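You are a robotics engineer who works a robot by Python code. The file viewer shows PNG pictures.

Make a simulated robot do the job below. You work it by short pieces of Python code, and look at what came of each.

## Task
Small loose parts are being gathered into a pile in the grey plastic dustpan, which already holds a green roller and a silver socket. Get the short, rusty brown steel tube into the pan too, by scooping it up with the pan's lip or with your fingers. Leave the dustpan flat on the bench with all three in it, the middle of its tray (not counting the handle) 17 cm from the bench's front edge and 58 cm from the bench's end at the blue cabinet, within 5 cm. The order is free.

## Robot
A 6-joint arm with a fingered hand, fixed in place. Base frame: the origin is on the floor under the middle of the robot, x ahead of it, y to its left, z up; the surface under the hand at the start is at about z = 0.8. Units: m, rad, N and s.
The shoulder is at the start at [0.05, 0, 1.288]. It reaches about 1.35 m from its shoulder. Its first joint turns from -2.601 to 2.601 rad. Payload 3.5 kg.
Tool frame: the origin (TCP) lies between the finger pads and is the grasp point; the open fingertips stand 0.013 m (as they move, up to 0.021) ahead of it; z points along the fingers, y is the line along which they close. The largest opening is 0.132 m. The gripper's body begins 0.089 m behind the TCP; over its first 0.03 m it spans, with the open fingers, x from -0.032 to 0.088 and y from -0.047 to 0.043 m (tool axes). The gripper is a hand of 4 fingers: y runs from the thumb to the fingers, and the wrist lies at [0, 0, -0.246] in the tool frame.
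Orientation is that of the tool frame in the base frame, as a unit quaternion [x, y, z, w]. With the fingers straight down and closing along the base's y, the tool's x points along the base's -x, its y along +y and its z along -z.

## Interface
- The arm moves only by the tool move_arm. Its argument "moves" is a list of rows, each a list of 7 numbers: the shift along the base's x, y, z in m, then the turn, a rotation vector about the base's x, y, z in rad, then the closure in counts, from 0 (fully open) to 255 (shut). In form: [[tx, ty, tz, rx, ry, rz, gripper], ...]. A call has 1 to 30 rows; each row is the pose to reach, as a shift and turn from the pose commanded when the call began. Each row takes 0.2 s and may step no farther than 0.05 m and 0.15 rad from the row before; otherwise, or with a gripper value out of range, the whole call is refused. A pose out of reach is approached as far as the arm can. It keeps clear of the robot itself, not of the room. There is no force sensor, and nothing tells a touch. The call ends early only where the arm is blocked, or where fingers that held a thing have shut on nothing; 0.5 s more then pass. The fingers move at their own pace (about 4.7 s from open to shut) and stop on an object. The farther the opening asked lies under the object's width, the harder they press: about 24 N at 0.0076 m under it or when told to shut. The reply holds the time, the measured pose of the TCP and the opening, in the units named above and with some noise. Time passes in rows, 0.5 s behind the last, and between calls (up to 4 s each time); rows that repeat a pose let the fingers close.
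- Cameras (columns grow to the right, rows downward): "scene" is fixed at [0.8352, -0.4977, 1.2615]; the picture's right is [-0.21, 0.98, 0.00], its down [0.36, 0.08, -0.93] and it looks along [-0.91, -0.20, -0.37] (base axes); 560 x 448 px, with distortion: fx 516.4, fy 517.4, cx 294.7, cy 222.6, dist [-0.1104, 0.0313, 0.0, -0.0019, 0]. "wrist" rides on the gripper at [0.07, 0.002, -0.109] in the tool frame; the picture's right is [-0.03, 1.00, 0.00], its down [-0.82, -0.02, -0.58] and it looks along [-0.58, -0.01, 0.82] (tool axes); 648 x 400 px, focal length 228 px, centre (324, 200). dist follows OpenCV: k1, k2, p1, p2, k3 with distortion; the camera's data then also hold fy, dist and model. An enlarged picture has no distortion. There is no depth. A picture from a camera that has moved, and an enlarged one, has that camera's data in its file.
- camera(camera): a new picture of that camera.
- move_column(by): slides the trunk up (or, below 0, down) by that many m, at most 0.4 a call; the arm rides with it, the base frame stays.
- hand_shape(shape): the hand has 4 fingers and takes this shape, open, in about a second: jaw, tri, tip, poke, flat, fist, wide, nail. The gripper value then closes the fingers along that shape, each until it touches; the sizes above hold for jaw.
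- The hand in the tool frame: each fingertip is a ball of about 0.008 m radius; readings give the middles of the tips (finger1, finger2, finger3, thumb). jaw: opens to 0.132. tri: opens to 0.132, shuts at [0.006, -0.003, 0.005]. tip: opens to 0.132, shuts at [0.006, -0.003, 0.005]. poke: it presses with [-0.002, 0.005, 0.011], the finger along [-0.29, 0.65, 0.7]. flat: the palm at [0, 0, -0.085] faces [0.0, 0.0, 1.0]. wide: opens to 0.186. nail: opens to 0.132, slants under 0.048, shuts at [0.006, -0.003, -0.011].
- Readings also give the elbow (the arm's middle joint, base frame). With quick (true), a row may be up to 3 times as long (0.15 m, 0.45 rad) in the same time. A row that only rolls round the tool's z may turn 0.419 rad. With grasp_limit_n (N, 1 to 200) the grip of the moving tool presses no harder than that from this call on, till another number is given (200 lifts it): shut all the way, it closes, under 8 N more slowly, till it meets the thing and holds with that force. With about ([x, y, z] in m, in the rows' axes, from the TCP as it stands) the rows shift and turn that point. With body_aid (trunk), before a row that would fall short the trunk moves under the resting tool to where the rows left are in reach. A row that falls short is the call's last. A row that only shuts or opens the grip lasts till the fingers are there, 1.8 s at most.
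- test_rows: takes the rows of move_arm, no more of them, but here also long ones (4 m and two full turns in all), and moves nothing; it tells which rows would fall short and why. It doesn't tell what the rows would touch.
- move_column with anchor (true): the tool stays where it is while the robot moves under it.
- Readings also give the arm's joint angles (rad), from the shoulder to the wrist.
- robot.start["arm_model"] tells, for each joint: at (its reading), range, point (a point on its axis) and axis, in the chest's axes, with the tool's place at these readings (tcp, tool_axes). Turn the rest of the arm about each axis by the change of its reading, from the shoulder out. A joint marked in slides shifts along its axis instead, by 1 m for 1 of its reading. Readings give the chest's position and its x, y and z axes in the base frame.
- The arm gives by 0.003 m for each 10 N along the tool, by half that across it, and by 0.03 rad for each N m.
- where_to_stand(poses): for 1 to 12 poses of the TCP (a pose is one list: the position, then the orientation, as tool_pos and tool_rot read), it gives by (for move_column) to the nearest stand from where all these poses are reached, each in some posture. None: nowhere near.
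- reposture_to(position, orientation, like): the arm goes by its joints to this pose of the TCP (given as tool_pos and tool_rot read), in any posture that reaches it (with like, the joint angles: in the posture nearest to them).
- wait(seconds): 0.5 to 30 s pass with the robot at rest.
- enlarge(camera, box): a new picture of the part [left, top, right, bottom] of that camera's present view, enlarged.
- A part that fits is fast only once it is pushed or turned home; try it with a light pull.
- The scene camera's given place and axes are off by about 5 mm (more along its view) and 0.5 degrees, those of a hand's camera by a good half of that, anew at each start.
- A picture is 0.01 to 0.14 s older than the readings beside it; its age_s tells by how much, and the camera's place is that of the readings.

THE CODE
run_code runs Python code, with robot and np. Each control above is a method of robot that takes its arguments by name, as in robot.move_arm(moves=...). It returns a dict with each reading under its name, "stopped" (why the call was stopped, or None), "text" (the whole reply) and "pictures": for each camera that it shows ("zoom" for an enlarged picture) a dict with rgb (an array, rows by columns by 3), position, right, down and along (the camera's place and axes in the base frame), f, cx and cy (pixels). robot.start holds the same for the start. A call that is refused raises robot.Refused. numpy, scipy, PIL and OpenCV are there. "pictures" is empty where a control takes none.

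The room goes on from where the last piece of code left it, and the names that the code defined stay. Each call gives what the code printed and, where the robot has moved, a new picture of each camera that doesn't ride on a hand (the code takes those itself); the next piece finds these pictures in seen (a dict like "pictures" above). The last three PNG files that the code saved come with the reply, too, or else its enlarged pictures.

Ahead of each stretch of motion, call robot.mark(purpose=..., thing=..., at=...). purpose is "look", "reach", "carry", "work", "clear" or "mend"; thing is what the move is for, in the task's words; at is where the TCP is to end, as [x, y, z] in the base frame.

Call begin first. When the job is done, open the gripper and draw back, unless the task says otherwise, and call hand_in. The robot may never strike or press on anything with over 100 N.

Request:
begin()

```text
The code runs in /workdir/runs/start0.
time: 0.0
tool_pos: [-0.1757, -0.7113, 1.0426]
tool_rot: [0.001, 1.0, 0.0, 0.0]
grip_width: 0.1318
shape: jaw
fingertips: [[0.0179, 0.0739, 0.0047], [-0.0188, 0.0739, 0.0059], [-0.0173, -0.0741, 0.0048], [0.0183, -0.0739, 0.0045]]
joint angles: [1.88, 0.0, 0.133, 0.133, 0.0, -1.571, 2.833]
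elbow: [-0.1468, -0.6178, 1.2877]
trunk travel left (down, up): [-0.953, 0.017]
chest position: [0.0006, -0.0013, 1.2883]
chest axes: [[1.0, 0.0, 0.0], [0.0, 1.0, 0.0], [0.0, 0.0, 1.0]]
at 0 s; pictures: scene
```

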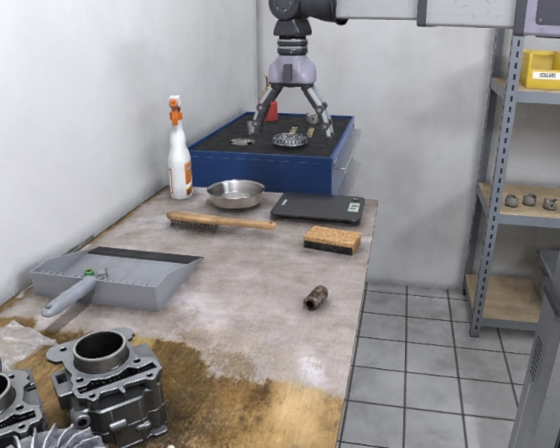

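```python
from PIL import Image
import json
print({k:v for k,v in robot.start.items() if k not in('pictures','text')})
p=robot.start['pictures']['scene']
print({k:v for k,v in p.items() if k!='rgb'})
S=p
Image.fromarray(p['rgb']).resize((1400,1120),Image.LANCZOS).save('s.png')
w=robot.camera(camera='wrist')['pictures']['wrist']
print({k:v for k,v in w.items() if k!='rgb'})
Image.fromarray(w['rgb']).resize((1296,800),Image.LANCZOS).save('w.png')
z=robot.enlarge(camera='scene',box=[10,220,230,340])['pictures']['zoom']
print({k:v for k,v in z.items() if k!='rgb'}, z['rgb'].shape)
Image.fromarray(z['rgb']).save('z.png')
```

```text
{'stopped': None, 'time': 0.0, 'tool_pos': [-0.1757, -0.7113, 1.0426], 'tool_rot': [0.001, 1.0, 0.0, 0.0], 'grip_width': 0.1318, 'shape': 'jaw', 'fingertips': [[0.0179, 0.0739, 0.0047], [-0.0188, 0.0739, 0.0059], [-0.0173, -0.0741, 0.0048], [0.0183, -0.0739, 0.0045]], 'joint angles': [1.88, 0.0, 0.133, 0.133, 0.0, -1.571, 2.833], 'elbow': [-0.1468, -0.6178, 1.2877], 'trunk travel left (down, up)': [-0.953, 0.017], 'chest position': [0.0006, -0.0013, 1.2883], 'chest axes': [[1.0, 0.0, 0.0], [0.0, 1.0, 0.0], [0.0, 0.0, 1.0]], 'arm_model': {'at': [1.87989, 0.0, 0.13317, 0.13317, 0.0, -1.5708, 2.83249], 'range': [[-2.56563, 2.56563], [0.0, 0.0], [0.0, 0.31416], [0.0, 0.31416], [-2.86234, 2.86234], [-2.00713, 2.00713], [-3.00197, 3.00197]], 'point': [[0.05, 0.0, -0.11], [0.05, 0.0, 0.0], [-0.1, -0.4697, 0.0], [-0.1466, -0.6156, 0.0], [-0.1466, -0.6156, 0.0], [-0.177, -0.7108, 0.0], [-0.177, -0.7108, -0.065]], 'axis': [[0.0, 0.0, -1.0], [0.0, 0.0, 0.0], [-0.3043, -0.9526, 0.0], [-0.3043, -0.9526, 0.0], [-0.3043, -0.9526, 0.0], [-0.9526, 0.3043, 0.0], [0.0, 0.0, -1.0]], 'slides': [False, False, True, True, False, False, False], 'tcp': [-0.177, -0.7108,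 -0.2463], 'tool_axes': [[-1.0, 0.0, 0.0], [0.0, 1.0, 0.0], [0.0, 0.0, -1.0]]}}
{'position': array([ 0.8352, -0.4977,  1.2615]), 'right': array([-0.2142,  0.9768,  0.    ]), 'down': array([ 0.3631,  0.0796, -0.9283]), 'along': array([-0.9068, -0.1988, -0.3718]), 'f': 516.4, 'cx': 294.7, 'cy': 222.6, 'fy': 517.4, 'dist': array([-0.1104,  0.0313,  0.    , -0.0019,  0.    ]), 'model': 'radial', 'age_s': 0.044}
{'position': array([-0.2475, -0.7072,  1.1507]), 'right': array([2.600e-02, 9.997e-01, 7.000e-04]), 'down': array([ 0.8157, -0.0216,  0.5781]), 'along': array([ 0.5779, -0.0144, -0.8159]), 'f': 228.2, 'cx': 324.0, 'cy': 200.0, 'age_s': 0.037}
{'position': array([ 0.8352, -0.4977,  1.2615]), 'right': array([-0.2142,  0.9768,  0.    ]), 'down': array([ 0.3631,  0.0796, -0.9283]), 'along': array([-0.9068, -0.1988, -0.3718]), 'f': 1257.6, 'cx': 717.6, 'cy': 77.9, 'age_s': 0.044} (445, 560, 3)
at 0 s; pictures: s.png, w.png, z.png
```

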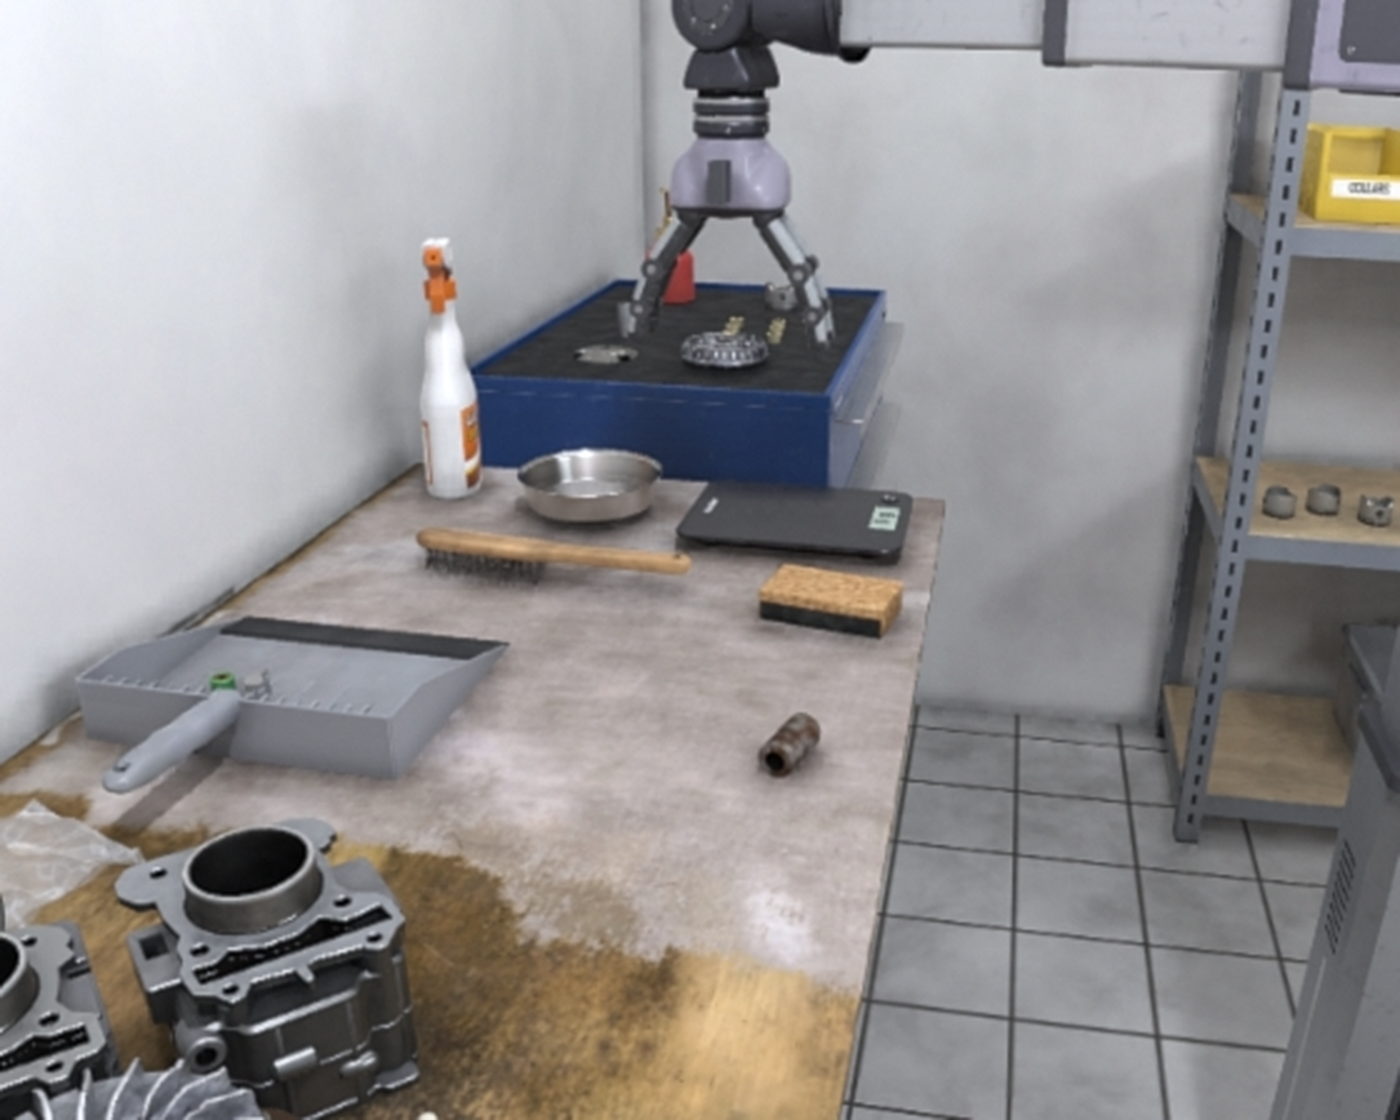

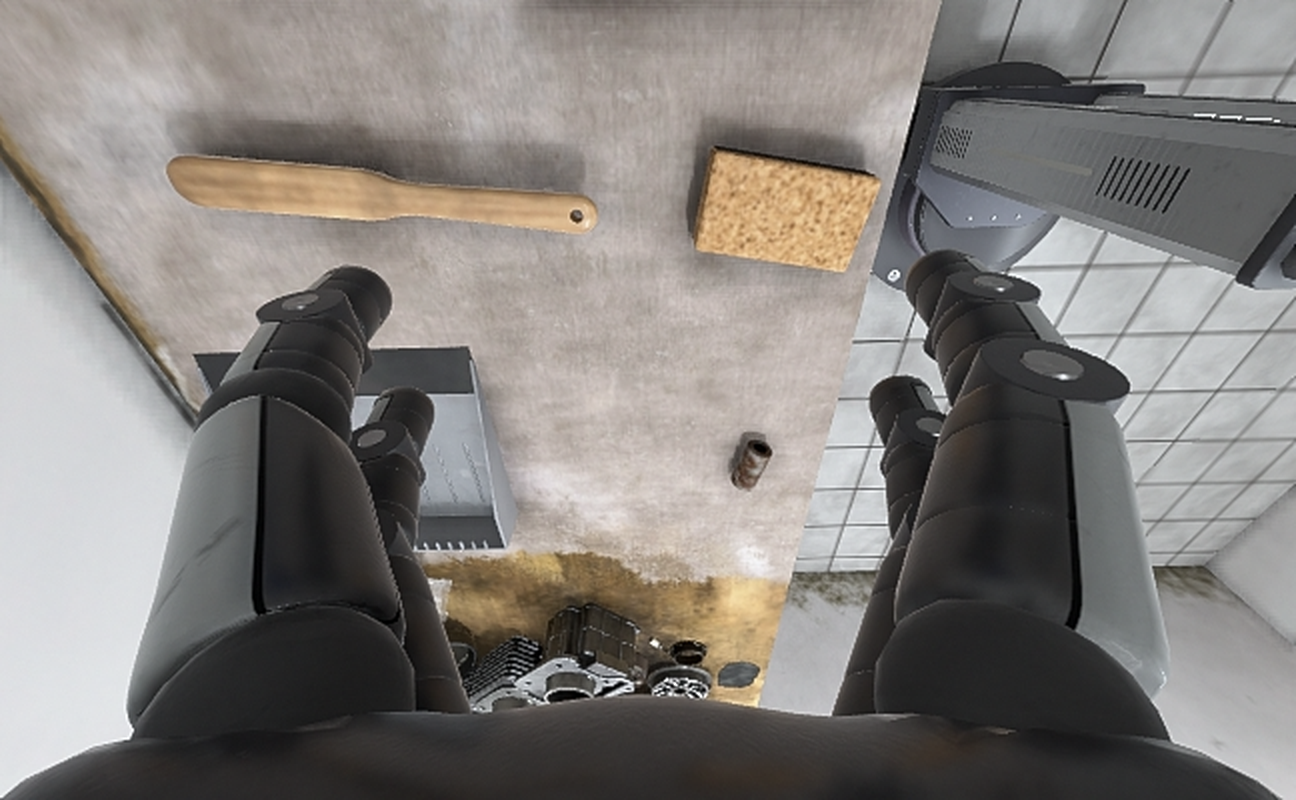

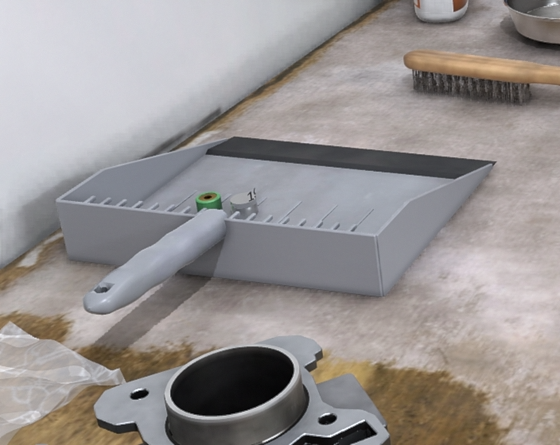

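```python
import cv2
from scipy.spatial.transform import Rotation as Rot
def ray(p,u,v):
    if 'dist' in p:
        K=np.array([[p['f'],0,p['cx']],[0,p['fy'],p['cy']],[0,0,1]])
        x,y=cv2.undistortPoints(np.array([[[u,v]]],float),K,np.array(p['dist']))[0,0]
    else:
        x=(u-p['cx'])/p['f']; y=(v-p['cy'])/p['f']
    d=x*np.array(p['right'])+y*np.array(p['down'])+np.array(p['along'])
    return np.array(p['position']),d/np.linalg.norm(d)
def onz(p,u,v,z=0.8):
    o,d=ray(p,u,v); return o+d*(z-o[2])/d[2]
def tri(*obs):
    A=np.zeros((3,3));b=np.zeros(3);rs=[]
    for p,u,v in obs:
        o,d=ray(p,u,v);M=np.eye(3)-np.outer(d,d);A+=M;b+=M@o;rs.append((o,M))
    X=np.linalg.solve(A,b)
    return X,[round(float(np.linalg.norm(M@(X-o))),4) for o,M in rs]
def proj(p,X):
    X=np.array(X,float)-p['position']
    c=np.array([X@p['right'],X@p['down'],X@p['along']]);x,y=c[:2]/c[2]
    if 'dist' in p:
        k1,k2,p1,p2,k3=p['dist'];r2=x*x+y*y;s=1+k1*r2+k2*r2*r2
        x,y=x*s+2*p1*x*y+p2*(r2+2*x*x),y*s+p1*(r2+2*y*y)+2*p2*x*y
    return np.array([p['f']*x+p['cx'],p.get('fy',p['f'])*y+p['cy']])
def zoom(cam,box,name,scale=2):
    z=robot.enlarge(camera=cam,box=box)['pictures']['zoom']
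    h,w_=z['rgb'].shape[:2]
    Image.fromarray(z['rgb']).resize((w_*scale,h*scale),Image.LANCZOS).save(name)
    z=dict(z); z['f']*=scale; z['cx']=(z['cx']+.5)*scale-.5; z['cy']=(z['cy']+.5)*scale-.5
    z['rgb']=np.array(Image.open(name))
    return z
np.set_printoptions(precision=4,suppress=True)
W0=w
Zpan=zoom('scene',[20,230,215,330],'a.png')
Ztube=zoom('scene',[280,265,375,340],'b.png')
Zend=zoom('scene',[150,150,400,270],'c.png')
```

```text
at 0 s; pictures: a.png, b.png, c.png
```

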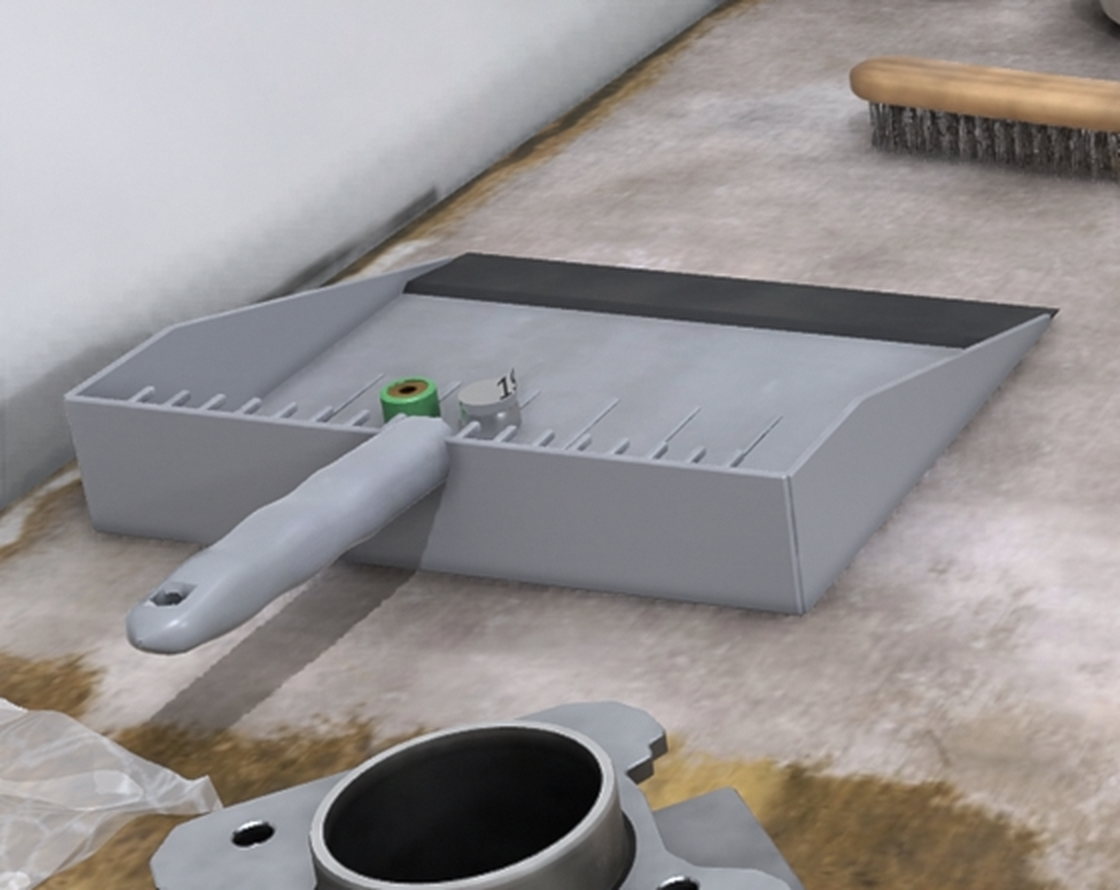

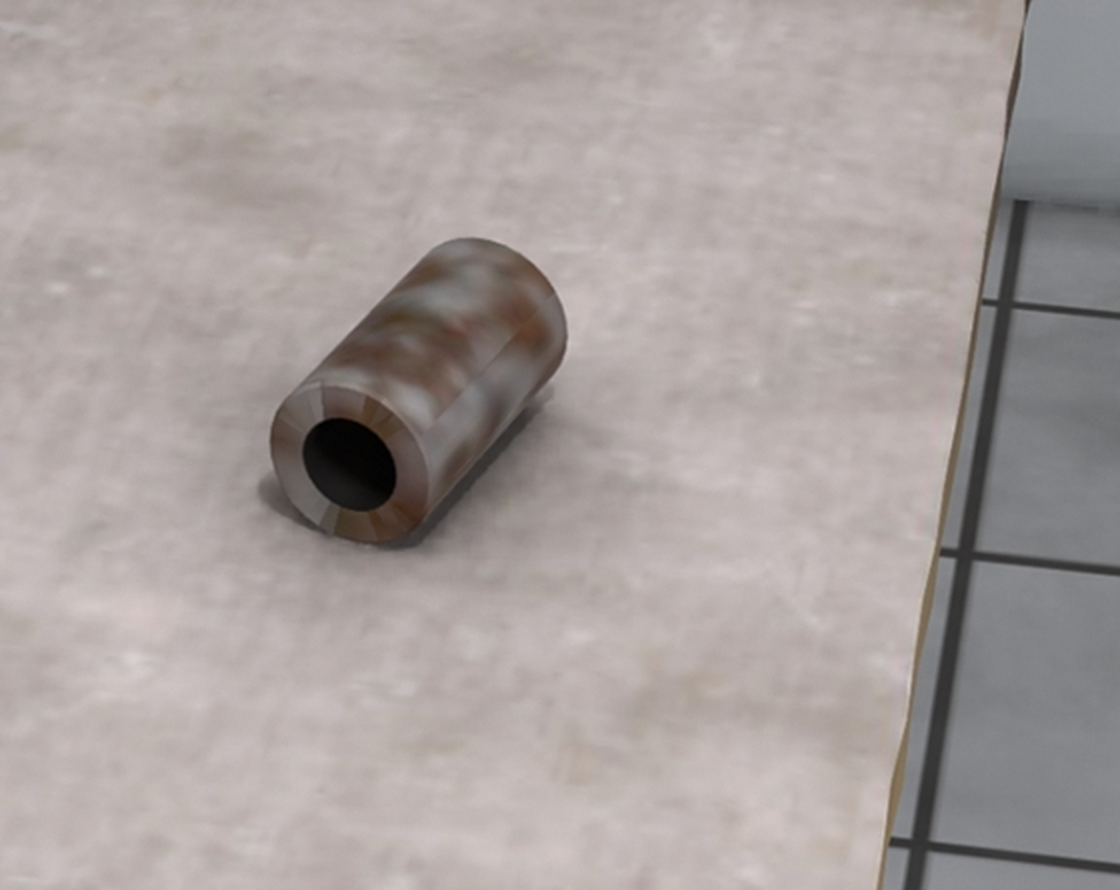

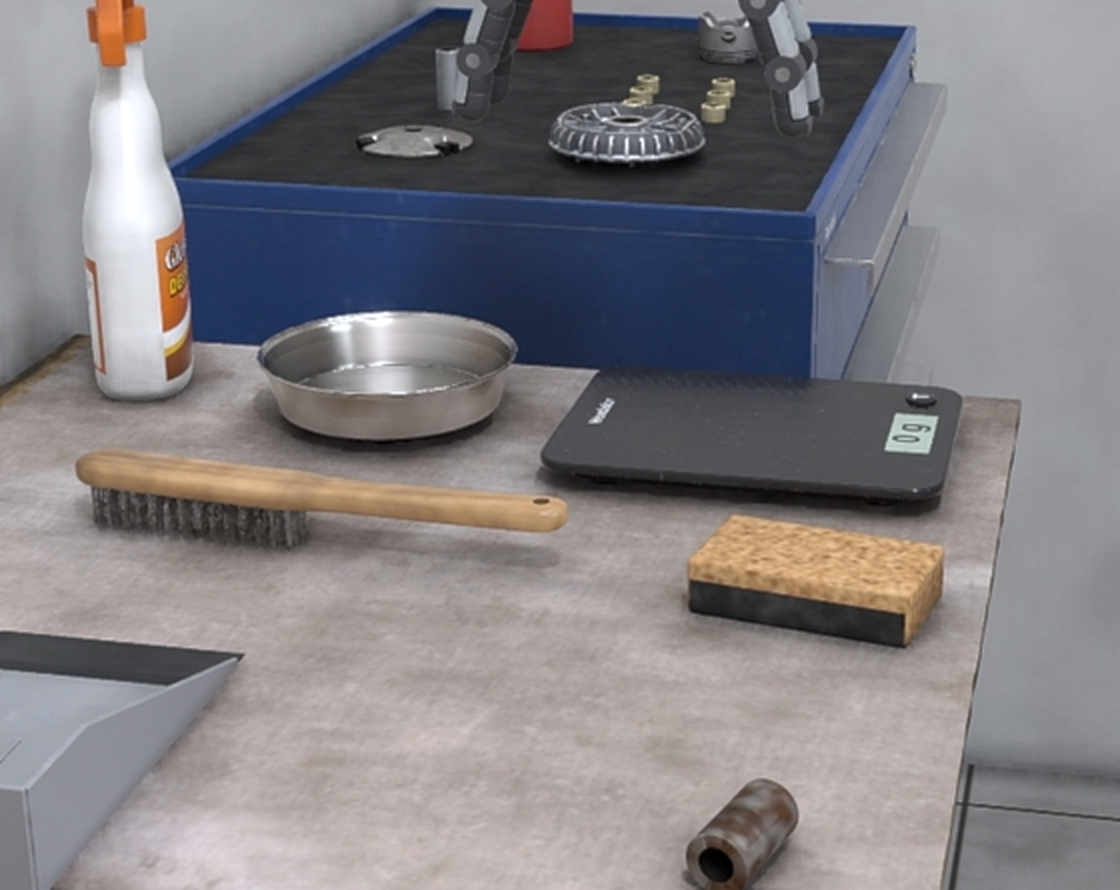

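```python
Wtube=zoom('wrist',[330,195,430,265],'a.png')
Wpan=zoom('wrist',[80,160,280,290],'b.png')
Wbl=zoom('wrist',[270,55,470,175],'c.png')
```

```text
at 0 s; pictures: a.png, b.png, c.png
```

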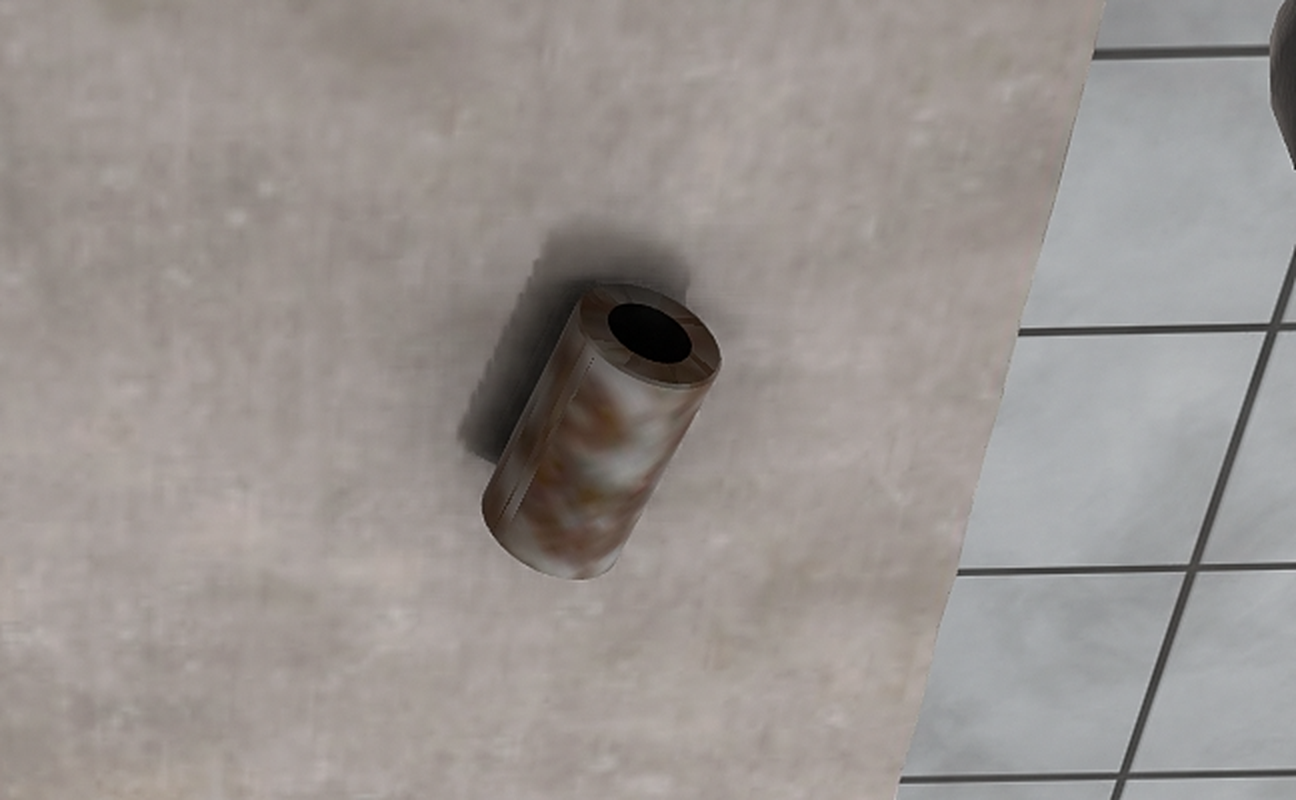

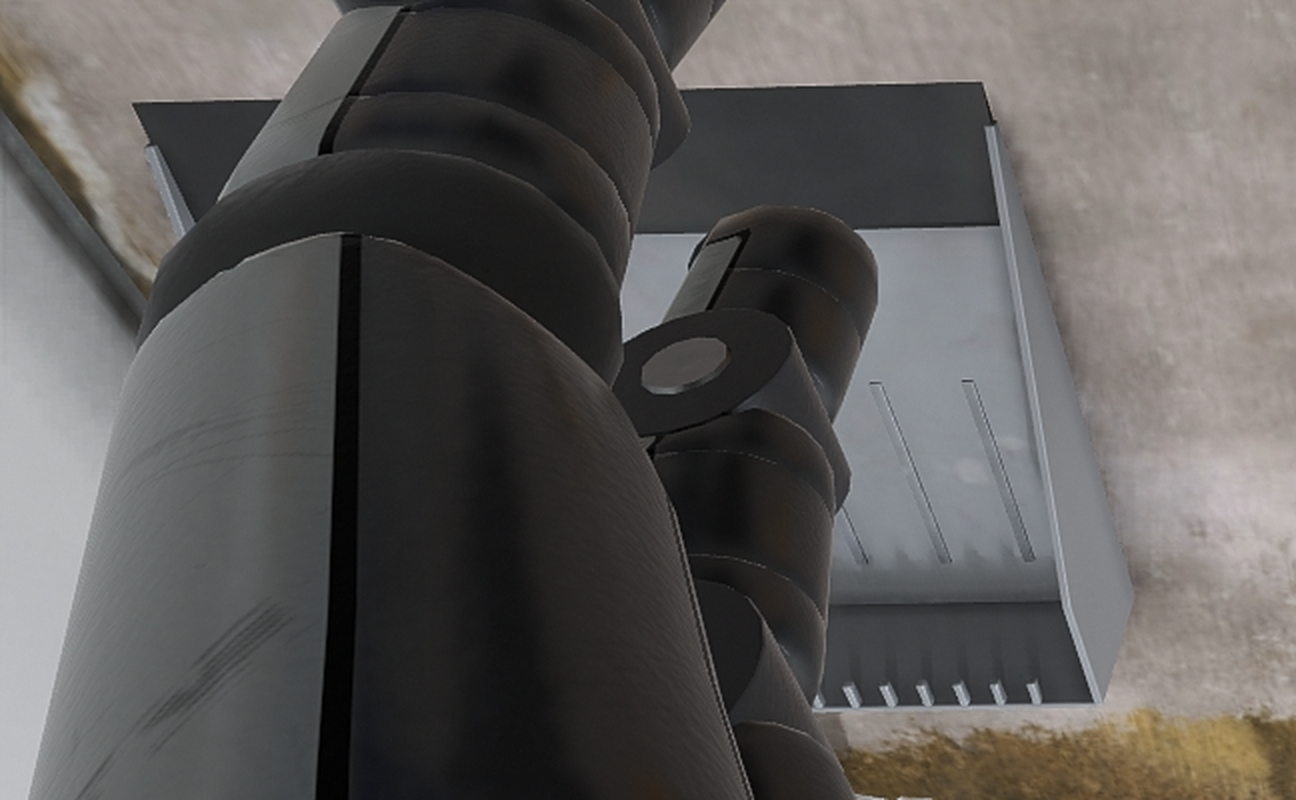

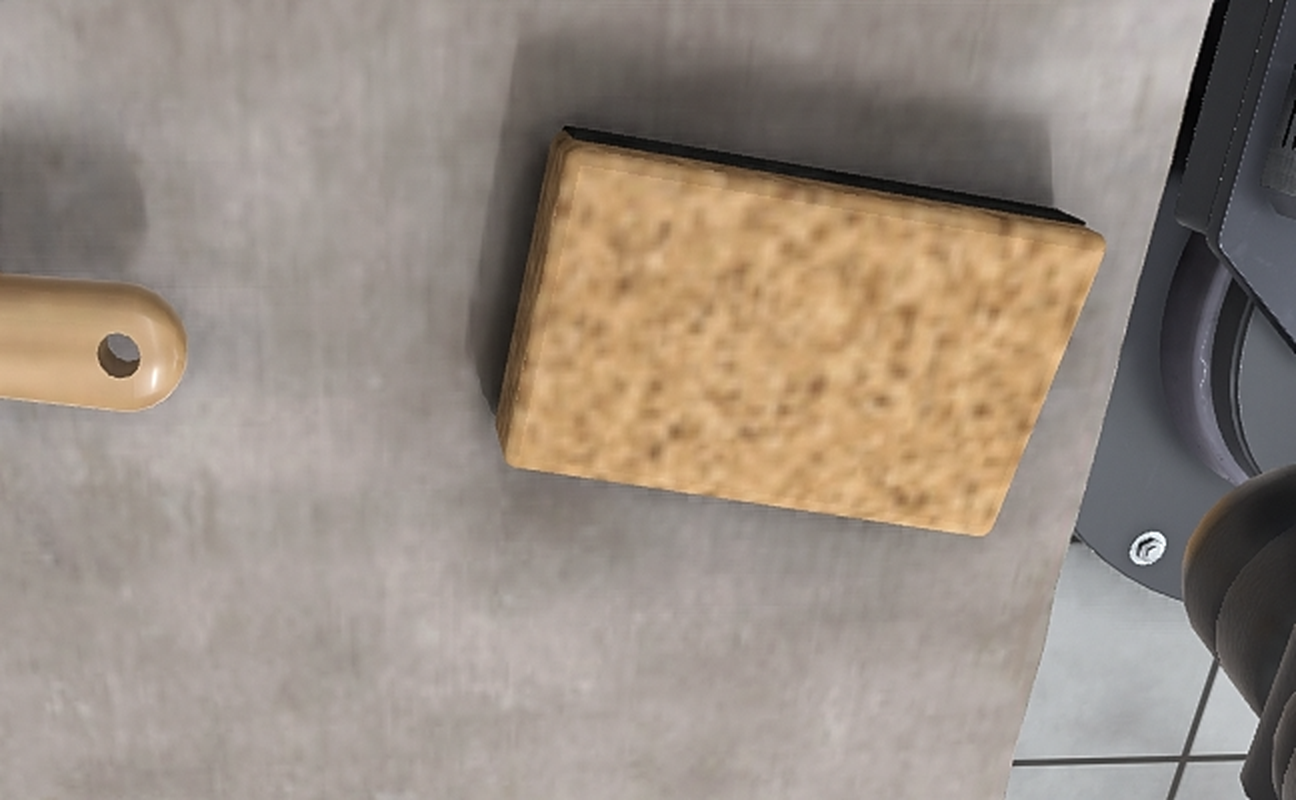

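```python
print('lip near',tri((Zpan,1058,310),(Wpan,982,82)))
print('lip far',tri((Zpan,467,252),(Wpan,132,103)))
print('back top near',tri((Zpan,790,477),(Wpan,1098,704)))
print('back bottom near',tri((Zpan,805,612),(Wpan,1133,605)))
print('brush hole',tri((Zend,542,501),(Wbl,119,355)))
print('block',tri((Zend,905,598),(Wbl,990,533)))
for z0 in (0.8,):
  print('bench corner',onz(Zend,1020,400,z0),onz(Zend,80,335,z0),onz(Zend,560,365,z0))
  print('edge',onz(Zend,950,850,z0),onz(Ztube,1025,5,z0),onz(Ztube,884,880,z0),onz(S,842/2.5,1110/2.5,z0))
  print('edge w',onz(Wtube,1105,2,z0),onz(Wtube,897,798,z0),onz(Wbl,1213,2,z0),onz(Wbl,1005,798,z0))
  print('lip',onz(Zpan,1058,310,z0),onz(Zpan,467,252,z0),onz(Wpan,982,82,z0),onz(Wpan,132,103,z0))
  print('back',onz(Zpan,805,612,z0),onz(Zpan,98,530,z0))
for zc in (0.811,0.812,0.813):
  print('tube',onz(Ztube,350,464,zc),onz(Ztube,492,313,zc),onz(Wtube,650,333,zc),onz(Wtube,551,528,zc))
print(tri((Ztube,350,464),(Wtube,551,528)),tri((Ztube,492,313),(Wtube,650,333)))
X=onz(Ztube,350,464,.812); print('dia',160/Ztube['f']*((X-Ztube['position'])@Ztube['along']))
```

```text
lip near (array([-0.0572, -0.8767,  0.8002]), [0.0081, 0.0081])
lip far (array([-0.0562, -1.1233,  0.7989]), [0.0066, 0.0066])
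back top near (array([ 0.1601, -0.8738,  0.8482]), [0.0058, 0.0058])
back bottom near (array([ 0.1616, -0.8727,  0.8032]), [0.006, 0.006])
brush hole (array([-0.1736, -0.7636,  0.8429]), [0.0088, 0.0088])
block (array([-0.13  , -0.5797,  0.8327]), [0.0097, 0.0097])
bench corner [-0.5024 -0.5596  0.8   ] [-0.5005 -1.1758  0.8   ] [-0.5077 -0.85    0.8   ]
edge [ 0.0429 -0.5504  0.8   ] [-0.0987 -0.5535  0.8   ] [ 0.1626 -0.5495  0.8   ] [ 0.3805 -0.5465  0.8   ]
edge w [-0.0055 -0.535   0.8   ] [ 0.193  -0.5349  0.8   ] [-0.227 -0.535  0.8  ] [-0.0453 -0.5348  0.8   ]
lip [-0.0639 -0.8871  0.8   ] [-0.0636 -1.1331  0.8   ] [-0.0602 -0.868   0.8   ] [-0.0599 -1.112   0.8   ]
back [ 0.1529 -0.883   0.8   ] [ 0.1558 -1.1276  0.8   ]
tube [ 0.0924 -0.6343  0.811 ] [ 0.0448 -0.6217  0.811 ] [ 0.0543 -0.604   0.811 ] [ 0.1012 -0.6166  0.811 ]
tube [ 0.094 -0.634  0.812] [ 0.0465 -0.6214  0.812 ] [ 0.0534 -0.6043  0.812 ] [ 0.1002 -0.6169  0.812 ]
tube [ 0.0957 -0.6337  0.813 ] [ 0.0483 -0.6211  0.813 ] [ 0.0525 -0.6046  0.813 ] [ 0.0992 -0.6172  0.813 ]
(array([ 0.0978, -0.6255,  0.8156]), [0.0077, 0.0077]) (array([ 0.0506, -0.6131,  0.8161]), [0.0076, 0.0076])
dia 0.022967521075947742
at 0 s; pictures: none, as the robot has not moved
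```

```python
from PIL import ImageDraw
st=robot.start
def tips(r):
    R=Rot.from_quat(r['tool_rot']).as_matrix(); return np.array(r['tool_pos'])+np.array(r['fingertips'])@R.T
def overlay(p,pts,name,rad=None,col='red'):
    im=Image.fromarray(p['rgb']).copy();d=ImageDraw.Draw(im)
    for X in pts:
        u,v=proj(p,X); r=3 if rad is None else rad*p['f']/((np.array(X)-p['position'])@p['along'])
        d.ellipse([u-r,v-r,u+r,v+r],outline=col); d.point([u,v],fill=col)
    im.save(name)
Zh=zoom('scene',[235,60,345,148],'a.png')
overlay(Zh,list(tips(st))+[np.array(st['tool_pos'])+[0,0,.089]],'a.png',0.008)
Wh=zoom('wrist',[130,100,520,260],'b.png')
overlay(Wh,tips(st),'b.png',0.008)
print([proj(Zh,t) for t in tips(st)],[proj(Wh,t) for t in tips(st)],Zh['f'],Wh['f'])
```

```text
[array([1018.7899,  762.1648]), array([991.9206, 807.1642]), array([270.3592, 765.1731]), array([318.1132, 728.1215])] [array([1086.2758,  326.5535]), array([1023.126 ,  501.6089]), array([246.8477, 513.9725]), array([175.8741, 345.1068])] 5130.4 758.2
at 0 s; pictures: a.png, b.png
```

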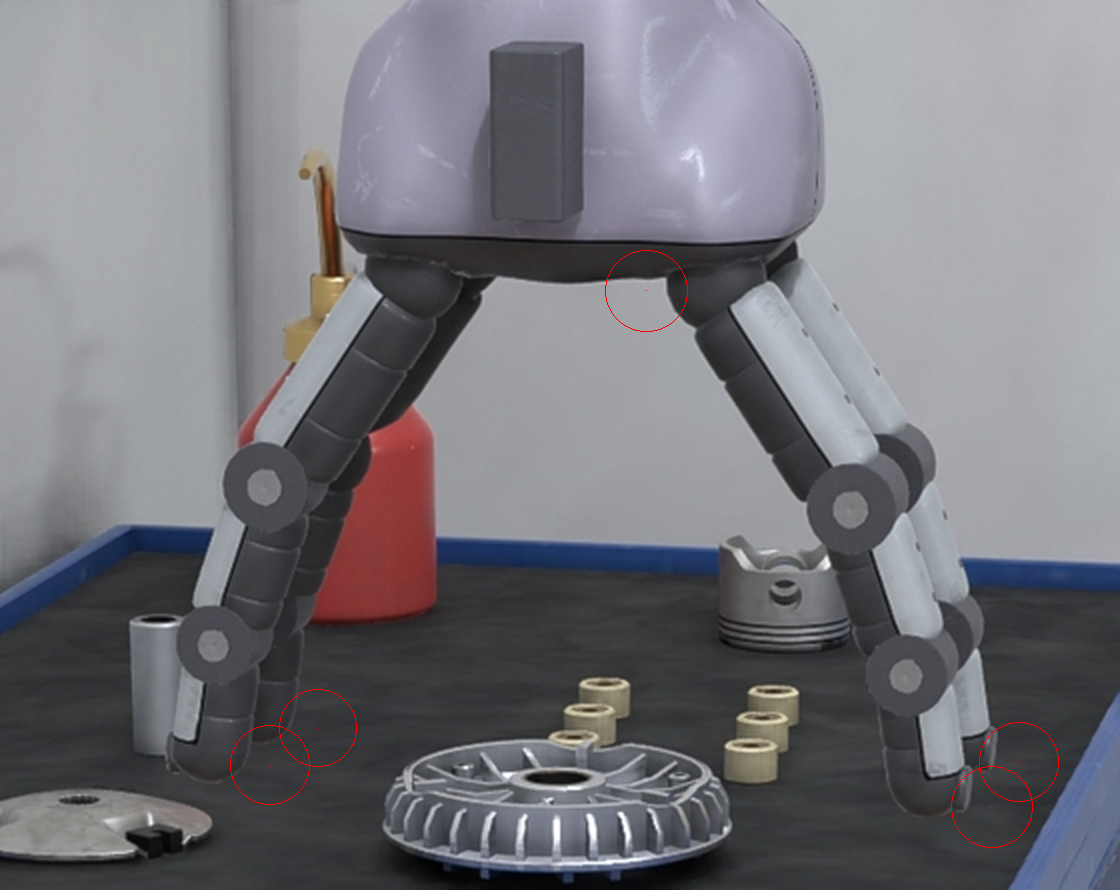

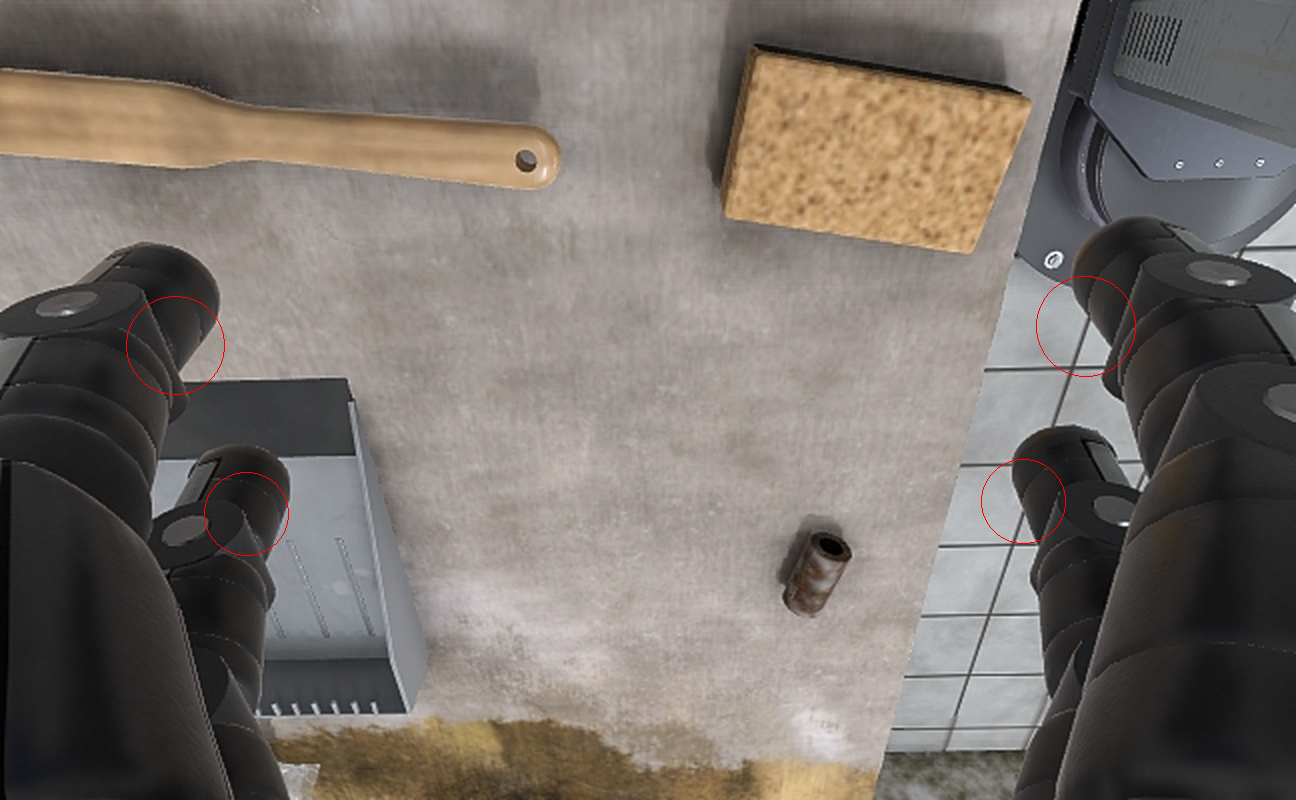

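```python
from scipy.optimize import least_squares
for p_ in (S,Zpan,Ztube,Zend,Zh): p_['cam']='s'
for p_ in (W0,Wtube,Wpan,Wbl,Wh): p_['cam']='w'
def corr(p,c=None):
    c=CAL if c is None else c
    k=c[:6] if p['cam']=='s' else c[6:12]
    A=np.array([p['right'],p['down'],p['along']]).T
    q=dict(p); q['position']=np.array(p['position'])+A@k[:3]
    B=A@Rot.from_rotvec(k[3:]).as_matrix()
    q['right'],q['down'],q['along']=B.T
    return q
T0=np.array([-0.1764,-0.7113,1.0423])+np.array([[.018,.074,.005],[-.018,.074,.005],[-.018,-.074,.005],[.018,-.074,.005]])*[-1,1,-1]
known=[(Zh,926,775,T0[1],.001),(Zh,211,740,T0[2],.001),(Zh,259,703,T0[3],.001),
       (Wh,1135,271,T0[0],.001),(Wh,1063,470,T0[1],.001),(Wh,240,490,T0[2],.001),(Wh,158,297,T0[3],.001)]
# name: (obs, height above bench or None)
pts={'lipn':([(Zpan,1058,310),(Wpan,982,82)],0.001),'lipf':([(Zpan,467,252),(Wpan,132,103)],0.001),
 'btn':([(Zpan,790,477),(Wpan,1098,704)],None),'hole':([(Zend,542,501),(Wbl,119,355)],None),
 'tubeA':([(Ztube,350,464),(Wtube,551,528)],0.0115),'tubeB':([(Ztube,492,313),(Wtube,650,333)],0.0115)}
edge=[(Zend,1020,400),(Zend,950,850),(Ztube,1025,5),(Ztube,884,880),(S,842/2.5-.3,1110/2.5-.3),(Wtube,1105,2),(Wtube,897,798),(Wbl,1213,2),(Wbl,1005,798)]
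def calibrate():
    global CAL,ZB,YE,P
    names=list(pts)
    def perp(p,u,v,X,c):
        o,d=ray(corr(p,c),u,v); e=X-o; return e-d*(e@d)
    def res(x):
        c=x[:12];zb,ye=x[12:14];r=[c/np.array([.005,.005,.008,.009,.009,.009,.003,.003,.005,.005,.005,.005]),[(zb-.8)/.01]]
        for p,u,v,X,s in known: r.append(perp(p,u,v,X,c)/s)
        for i,n in enumerate(names):
            X=x[14+3*i:17+3*i]
            for p,u,v in pts[n][0]: r.append(perp(p,u,v,X,c)/.0008)
            if pts[n][1] is not None: r.append([(X[2]-zb-pts[n][1])/.0007])
        for p,u,v in edge: r.append([(onz(corr(p,c),u,v,zb)[1]-ye)/.0015])
        return np.concatenate(r)
    x0=np.concatenate([np.zeros(12),[.8,-.54]]+[tri(*pts[n][0])[0] for n in names])
    s=least_squares(res,x0,x_scale=.005)
    CAL=s.x[:12];ZB,YE=s.x[12:14];P={n:s.x[14+3*i:17+3*i] for i,n in enumerate(names)}
    sd=np.sqrt(np.diag(np.linalg.inv(s.jac.T@s.jac)))
    print('cost',s.cost,'cal',CAL,'zb',ZB,sd[12],'ye',YE); print(P)
calibrate()
print('corner',onz(corr(Zend),1020,400,ZB),onz(corr(Zend),80,335,ZB),onz(corr(Zend),560,365,ZB))
c=corr(Zpan)
print('back',onz(c,805,612,ZB),onz(c,98,530,ZB),onz(c,67,397,P['btn'][2]))
for h in (.02,.03): print('roller',onz(c,410,389,ZB+h),'socket',onz(c,488,392,ZB+h))
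ym=(P['lipn'][1]+P['lipf'][1])/2
for uv in ((425,425),(170,597),(150,635),(310,520)):
    o,d=ray(c,*uv); print('handle',o+d*(ym-o[1])/d[1])
print('cyl base',onz(corr(S),417/2.5,1085/2.5,ZB))
for h in(.07,.08,.09,.1): print(h,onz(c,665,735,ZB+h),onz(c,735,790,ZB+h),onz(corr(S),405/2.5,925/2.5,ZB+h),onz(c,465,815,ZB+h+.025))
```

```text
cost 8.03358520805478 cal [-0.0011  0.0028 -0.0043 -0.0033  0.0126  0.0037 -0.0018  0.005   0.0079
 -0.0006 -0.0036 -0.0013] zb 0.8002282829546011 0.0015650554376425785 ye -0.5401668901449659
{'lipn': array([-0.0531, -0.8702,  0.8008]), 'lipf': array([-0.0532, -1.1119,  0.8012]), 'btn': array([ 0.1611, -0.8696,  0.8472]), 'hole': array([-0.1672, -0.7577,  0.8409]), 'tubeA': array([ 0.105, -0.622,  0.812]), 'tubeB': array([ 0.0585, -0.6092,  0.8121])}
corner [-0.4812 -0.5408  0.8002] [-0.484  -1.1482  0.8002] [-0.4886 -0.8273  0.8002]
back [ 0.1604 -0.87    0.8002] [ 0.1608 -1.1118  0.8002] [ 0.16   -1.1132  0.8472]
roller [ 0.0871 -1.045   0.8202] socket [ 0.0838 -1.0182  0.8202]
roller [ 0.1042 -1.0325  0.8302] socket [ 0.101  -1.0064  0.8302]
handle [ 0.1571 -0.9911  0.8491]
handle [ 0.2748 -0.9911  0.8591]
handle [ 0.2846 -0.9911  0.8534]
handle [ 0.2155 -0.9911  0.849 ]
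cyl base [ 0.416  -0.7403  0.8002]
0.07 [ 0.3216 -0.8218  0.8702] [ 0.3387 -0.7951  0.8702] [ 0.3856 -0.7521  0.8702] [ 0.3908 -0.8284  0.8952]
0.08 [ 0.3349 -0.8135  0.8802] [ 0.3515 -0.7875  0.8802] [ 0.3973 -0.7456  0.8802] [ 0.4032 -0.8193  0.9052]
0.09 [ 0.3482 -0.8052  0.8902] [ 0.3644 -0.7799  0.8902] [ 0.4089 -0.7391  0.8902] [ 0.4155 -0.8103  0.9152]
0.1 [ 0.3615 -0.7969  0.9002] [ 0.3772 -0.7723  0.9002] [ 0.4206 -0.7325  0.9002] [ 0.4278 -0.8012  0.9252]
at 0 s; pictures: none, as the robot has not moved
```

```python
Wc=zoom('wrist',[205,265,395,365],'a.png'); Wc['cam']='w'
Zc=zoom('scene',[0,290,200,448],'b.png'); Zc['cam']='s'
def yawq(th): return (Rot.from_euler('z',th)*Rot.from_quat([0,1,0,0]))
tube=(P['tubeA']+P['tubeB'])/2; ax=P['tubeA']-P['tubeB']; th=np.arctan2(ax[1],ax[0]); print(tube,np.degrees(th),np.linalg.norm(ax))
p0=np.array(st['tool_pos'])
for t in (th,th+np.pi):
    t2=0 if t<0 else np.pi
    rows=[[*((tube+[0,0,.1]-p0)/2),0,0,t/2,100],[*(tube+[0,0,.1]-p0),0,0,t,150],[*(tube+[0,0,.005]-p0),0,0,t,150],[*(np.array([.1,-.96,.83])-p0),0,0,t2,150],[*(np.array([.2,-.99,.85])-p0),0,0,t2,150],[*(np.array([.24,-.71,.85])-p0),0,0,t2,150]]
    print(robot.test_rows(moves=[list(map(float,r)) for r in rows])['text'])
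```

```text
[ 0.0818 -0.6156  0.8121] -15.444444859565703 0.048210440321299036
would fall short: row 1, 2, 3, 4, 5, 6 (row 1: the arm can't take that pose from this posture; short by 0.149 m and 0.14 rad; no clear posture reaches the last pose from here; with body_aid the robot looks for a place from which the rows are in reach)
fingertips at the last pose, as now bent (base frame): [[0.221, -0.635, 0.844], [0.257, -0.635, 0.844], [0.257, -0.784, 0.844], [0.221, -0.783, 0.844]]
would fall short: row 1, 2, 3, 4, 5, 6 (row 1: the arm can't take that pose from this posture; short by 0.148 m and 1.379 rad; no clear posture reaches the last pose from here; with body_aid the robot looks for a place from which the rows are in reach)
fingertips at the last pose, as now bent (base frame): [[0.257, -0.784, 0.844], [0.221, -0.783, 0.844], [0.221, -0.635, 0.844], [0.257, -0.635, 0.844]]
at 0 s; pictures: scene, a.png, b.png
```

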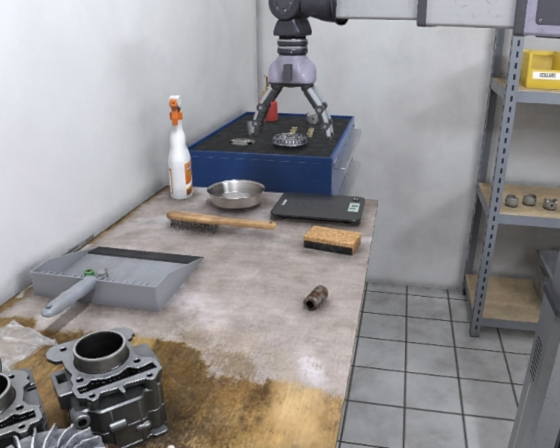

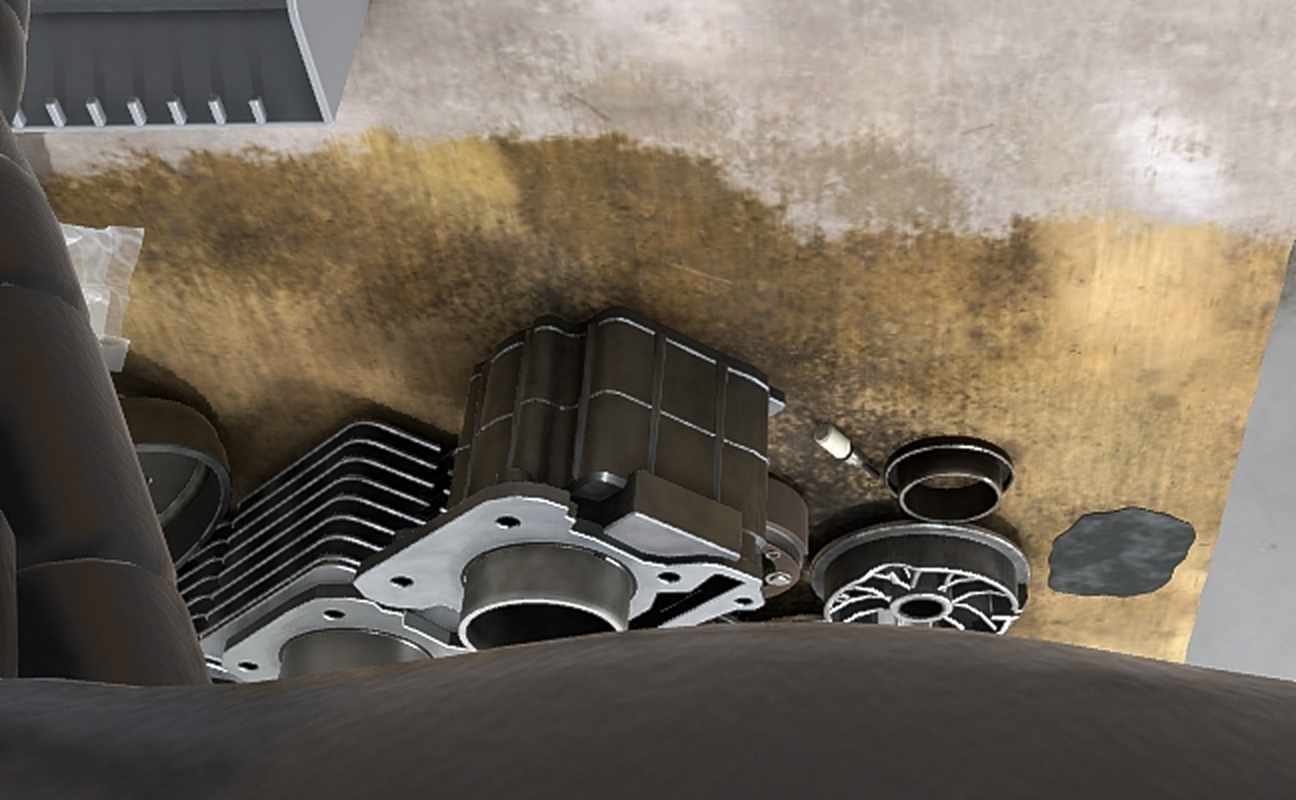

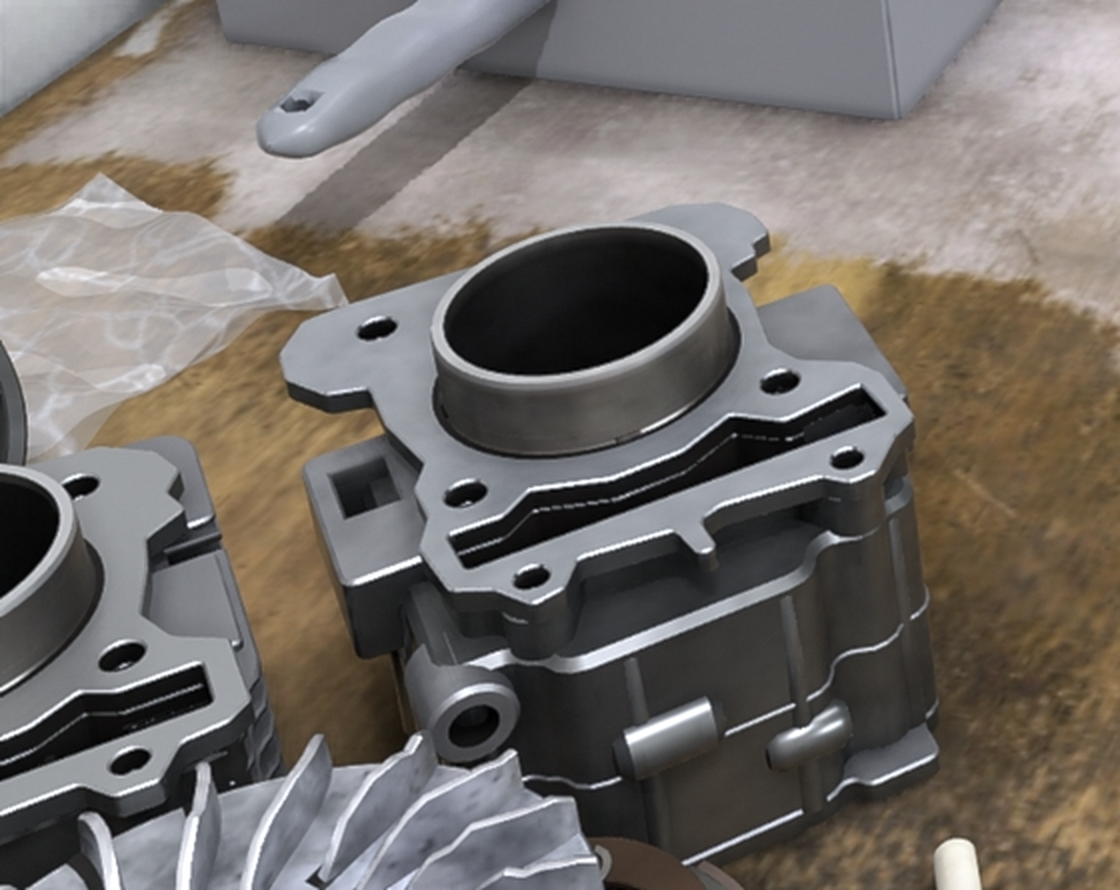

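```python
print('cyl',tri((corr(Wc),637,513),(corr(Zc),833,285)),tri((corr(Wc),402,581),(corr(Zc),377,328)),tri((corr(Wc),670,577),(corr(Zc),780,381)),onz(corr(Wc),615,305,ZB))
def T(rows,**k):
    r=robot.test_rows(moves=[list(map(float,r)) for r in rows],**k); print(r['text'].split('\nfingertips')[0]); return r
for dz in (0,-.01,-.02,-.03,-.04,-.06,-.08,-.12):
    print(dz,end=' '); T([[0,0,dz,0,0,0,0]])
d=tube-p0; t=th+np.pi
T([[d[0]*s,d[1]*s,0,0,0,t*s,150*s] for s in np.linspace(0,1,22)[1:]])
T([[d[0]*s,d[1]*s,-.12*s,0,0,t*s,150*s] for s in np.linspace(0,1,22)[1:]])
try: T([[d[0]*s,d[1]*s,-.12*s,0,0,t*s,150*s] for s in np.linspace(0,1,22)[1:]],body_aid='trunk')
except Exception as e: print(e)
q=list(yawq(t).as_quat())
for z in (.92,.87,.82): print(robot.where_to_stand(poses=[[tube[0],tube[1],z]+q])['text'])
print(robot.where_to_stand(poses=[[tube[0],tube[1],z]+q for z in (.82,.86)])['text'])
print(robot.where_to_stand(poses=[[tube[0],tube[1],z]+q for z in (.82,.89)])['text'])
```

```text
cyl (array([ 0.3475, -0.7896,  0.8772]), [0.0007, 0.0007]) (array([ 0.39  , -0.8816,  0.8813]), [0.0008, 0.0008]) (array([ 0.3889, -0.7809,  0.8812]), [0.001, 0.001]) [ 0.3418 -0.8046  0.8002]
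0 every row is in reach
-0.01 would fall short: row 1 (row 1: the arm can't take that pose from this posture; short by 0.01 m and 0.0 rad; no clear posture reaches the last pose from here; with body_aid the robot looks for a place from which the rows are in reach)
-0.02 would fall short: row 1 (row 1: the arm can't take that pose from this posture; short by 0.02 m and 0.0 rad; no clear posture reaches the last pose from here; with body_aid the robot looks for a place from which the rows are in reach)
-0.03 would fall short: row 1 (row 1: the arm can't take that pose from this posture; short by 0.03 m and 0.0 rad; no clear posture reaches the last pose from here; with body_aid the robot looks for a place from which the rows are in reach)
-0.04 would fall short: row 1 (row 1: the arm can't take that pose from this posture; short by 0.039 m and 0.0 rad; no clear posture reaches the last pose from here; with body_aid the robot looks for a place from which the rows are in reach)
-0.06 would fall short: row 1 (row 1: the arm can't take that pose from this posture; short by 0.06 m and 0.0 rad; no clear posture reaches the last pose from here; with body_aid the robot looks for a place from which the rows are in reach)
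-0.08 would fall short: row 1 (row 1: the arm can't take that pose from this posture; short by 0.079 m and 0.0 rad; no clear posture reaches the last pose from here; with body_aid the robot looks for a place from which the rows are in reach)
-0.12 would fall short: row 1 (row 1: the arm can't take that pose from this posture; short by 0.119 m and 0.0 rad; no clear posture reaches the last pose from here; with body_aid the robot looks for a place from which the rows are in reach)
every row is in reach
would fall short: row 1, 2, 3, 4, 5, 6, 7, 8, 9, 10, 11, 12, 13, 14, 15, 16, 17, 18, 19, 20, 21 (row 1: the arm can't take that pose from this posture; short by 0.011 m and 0.105 rad; no clear posture reaches the last pose from here; with body_aid the robot looks for a place from which the rows are in reach)
would fall short: row 1, 2, 3, 4, 5, 6, 7, 8, 9, 10, 11, 12, 13, 14, 15, 16, 17, 18, 19, 20, 21 (row 1: the arm can't take that pose from this posture; short by 0.011 m and 0.105 rad; no clear posture reaches the last pose from here; with body_aid the robot looks for a place from which the rows are in reach)
by: None
by: None
by: None
by: None
by: None
at 0 s; pictures: scene
```

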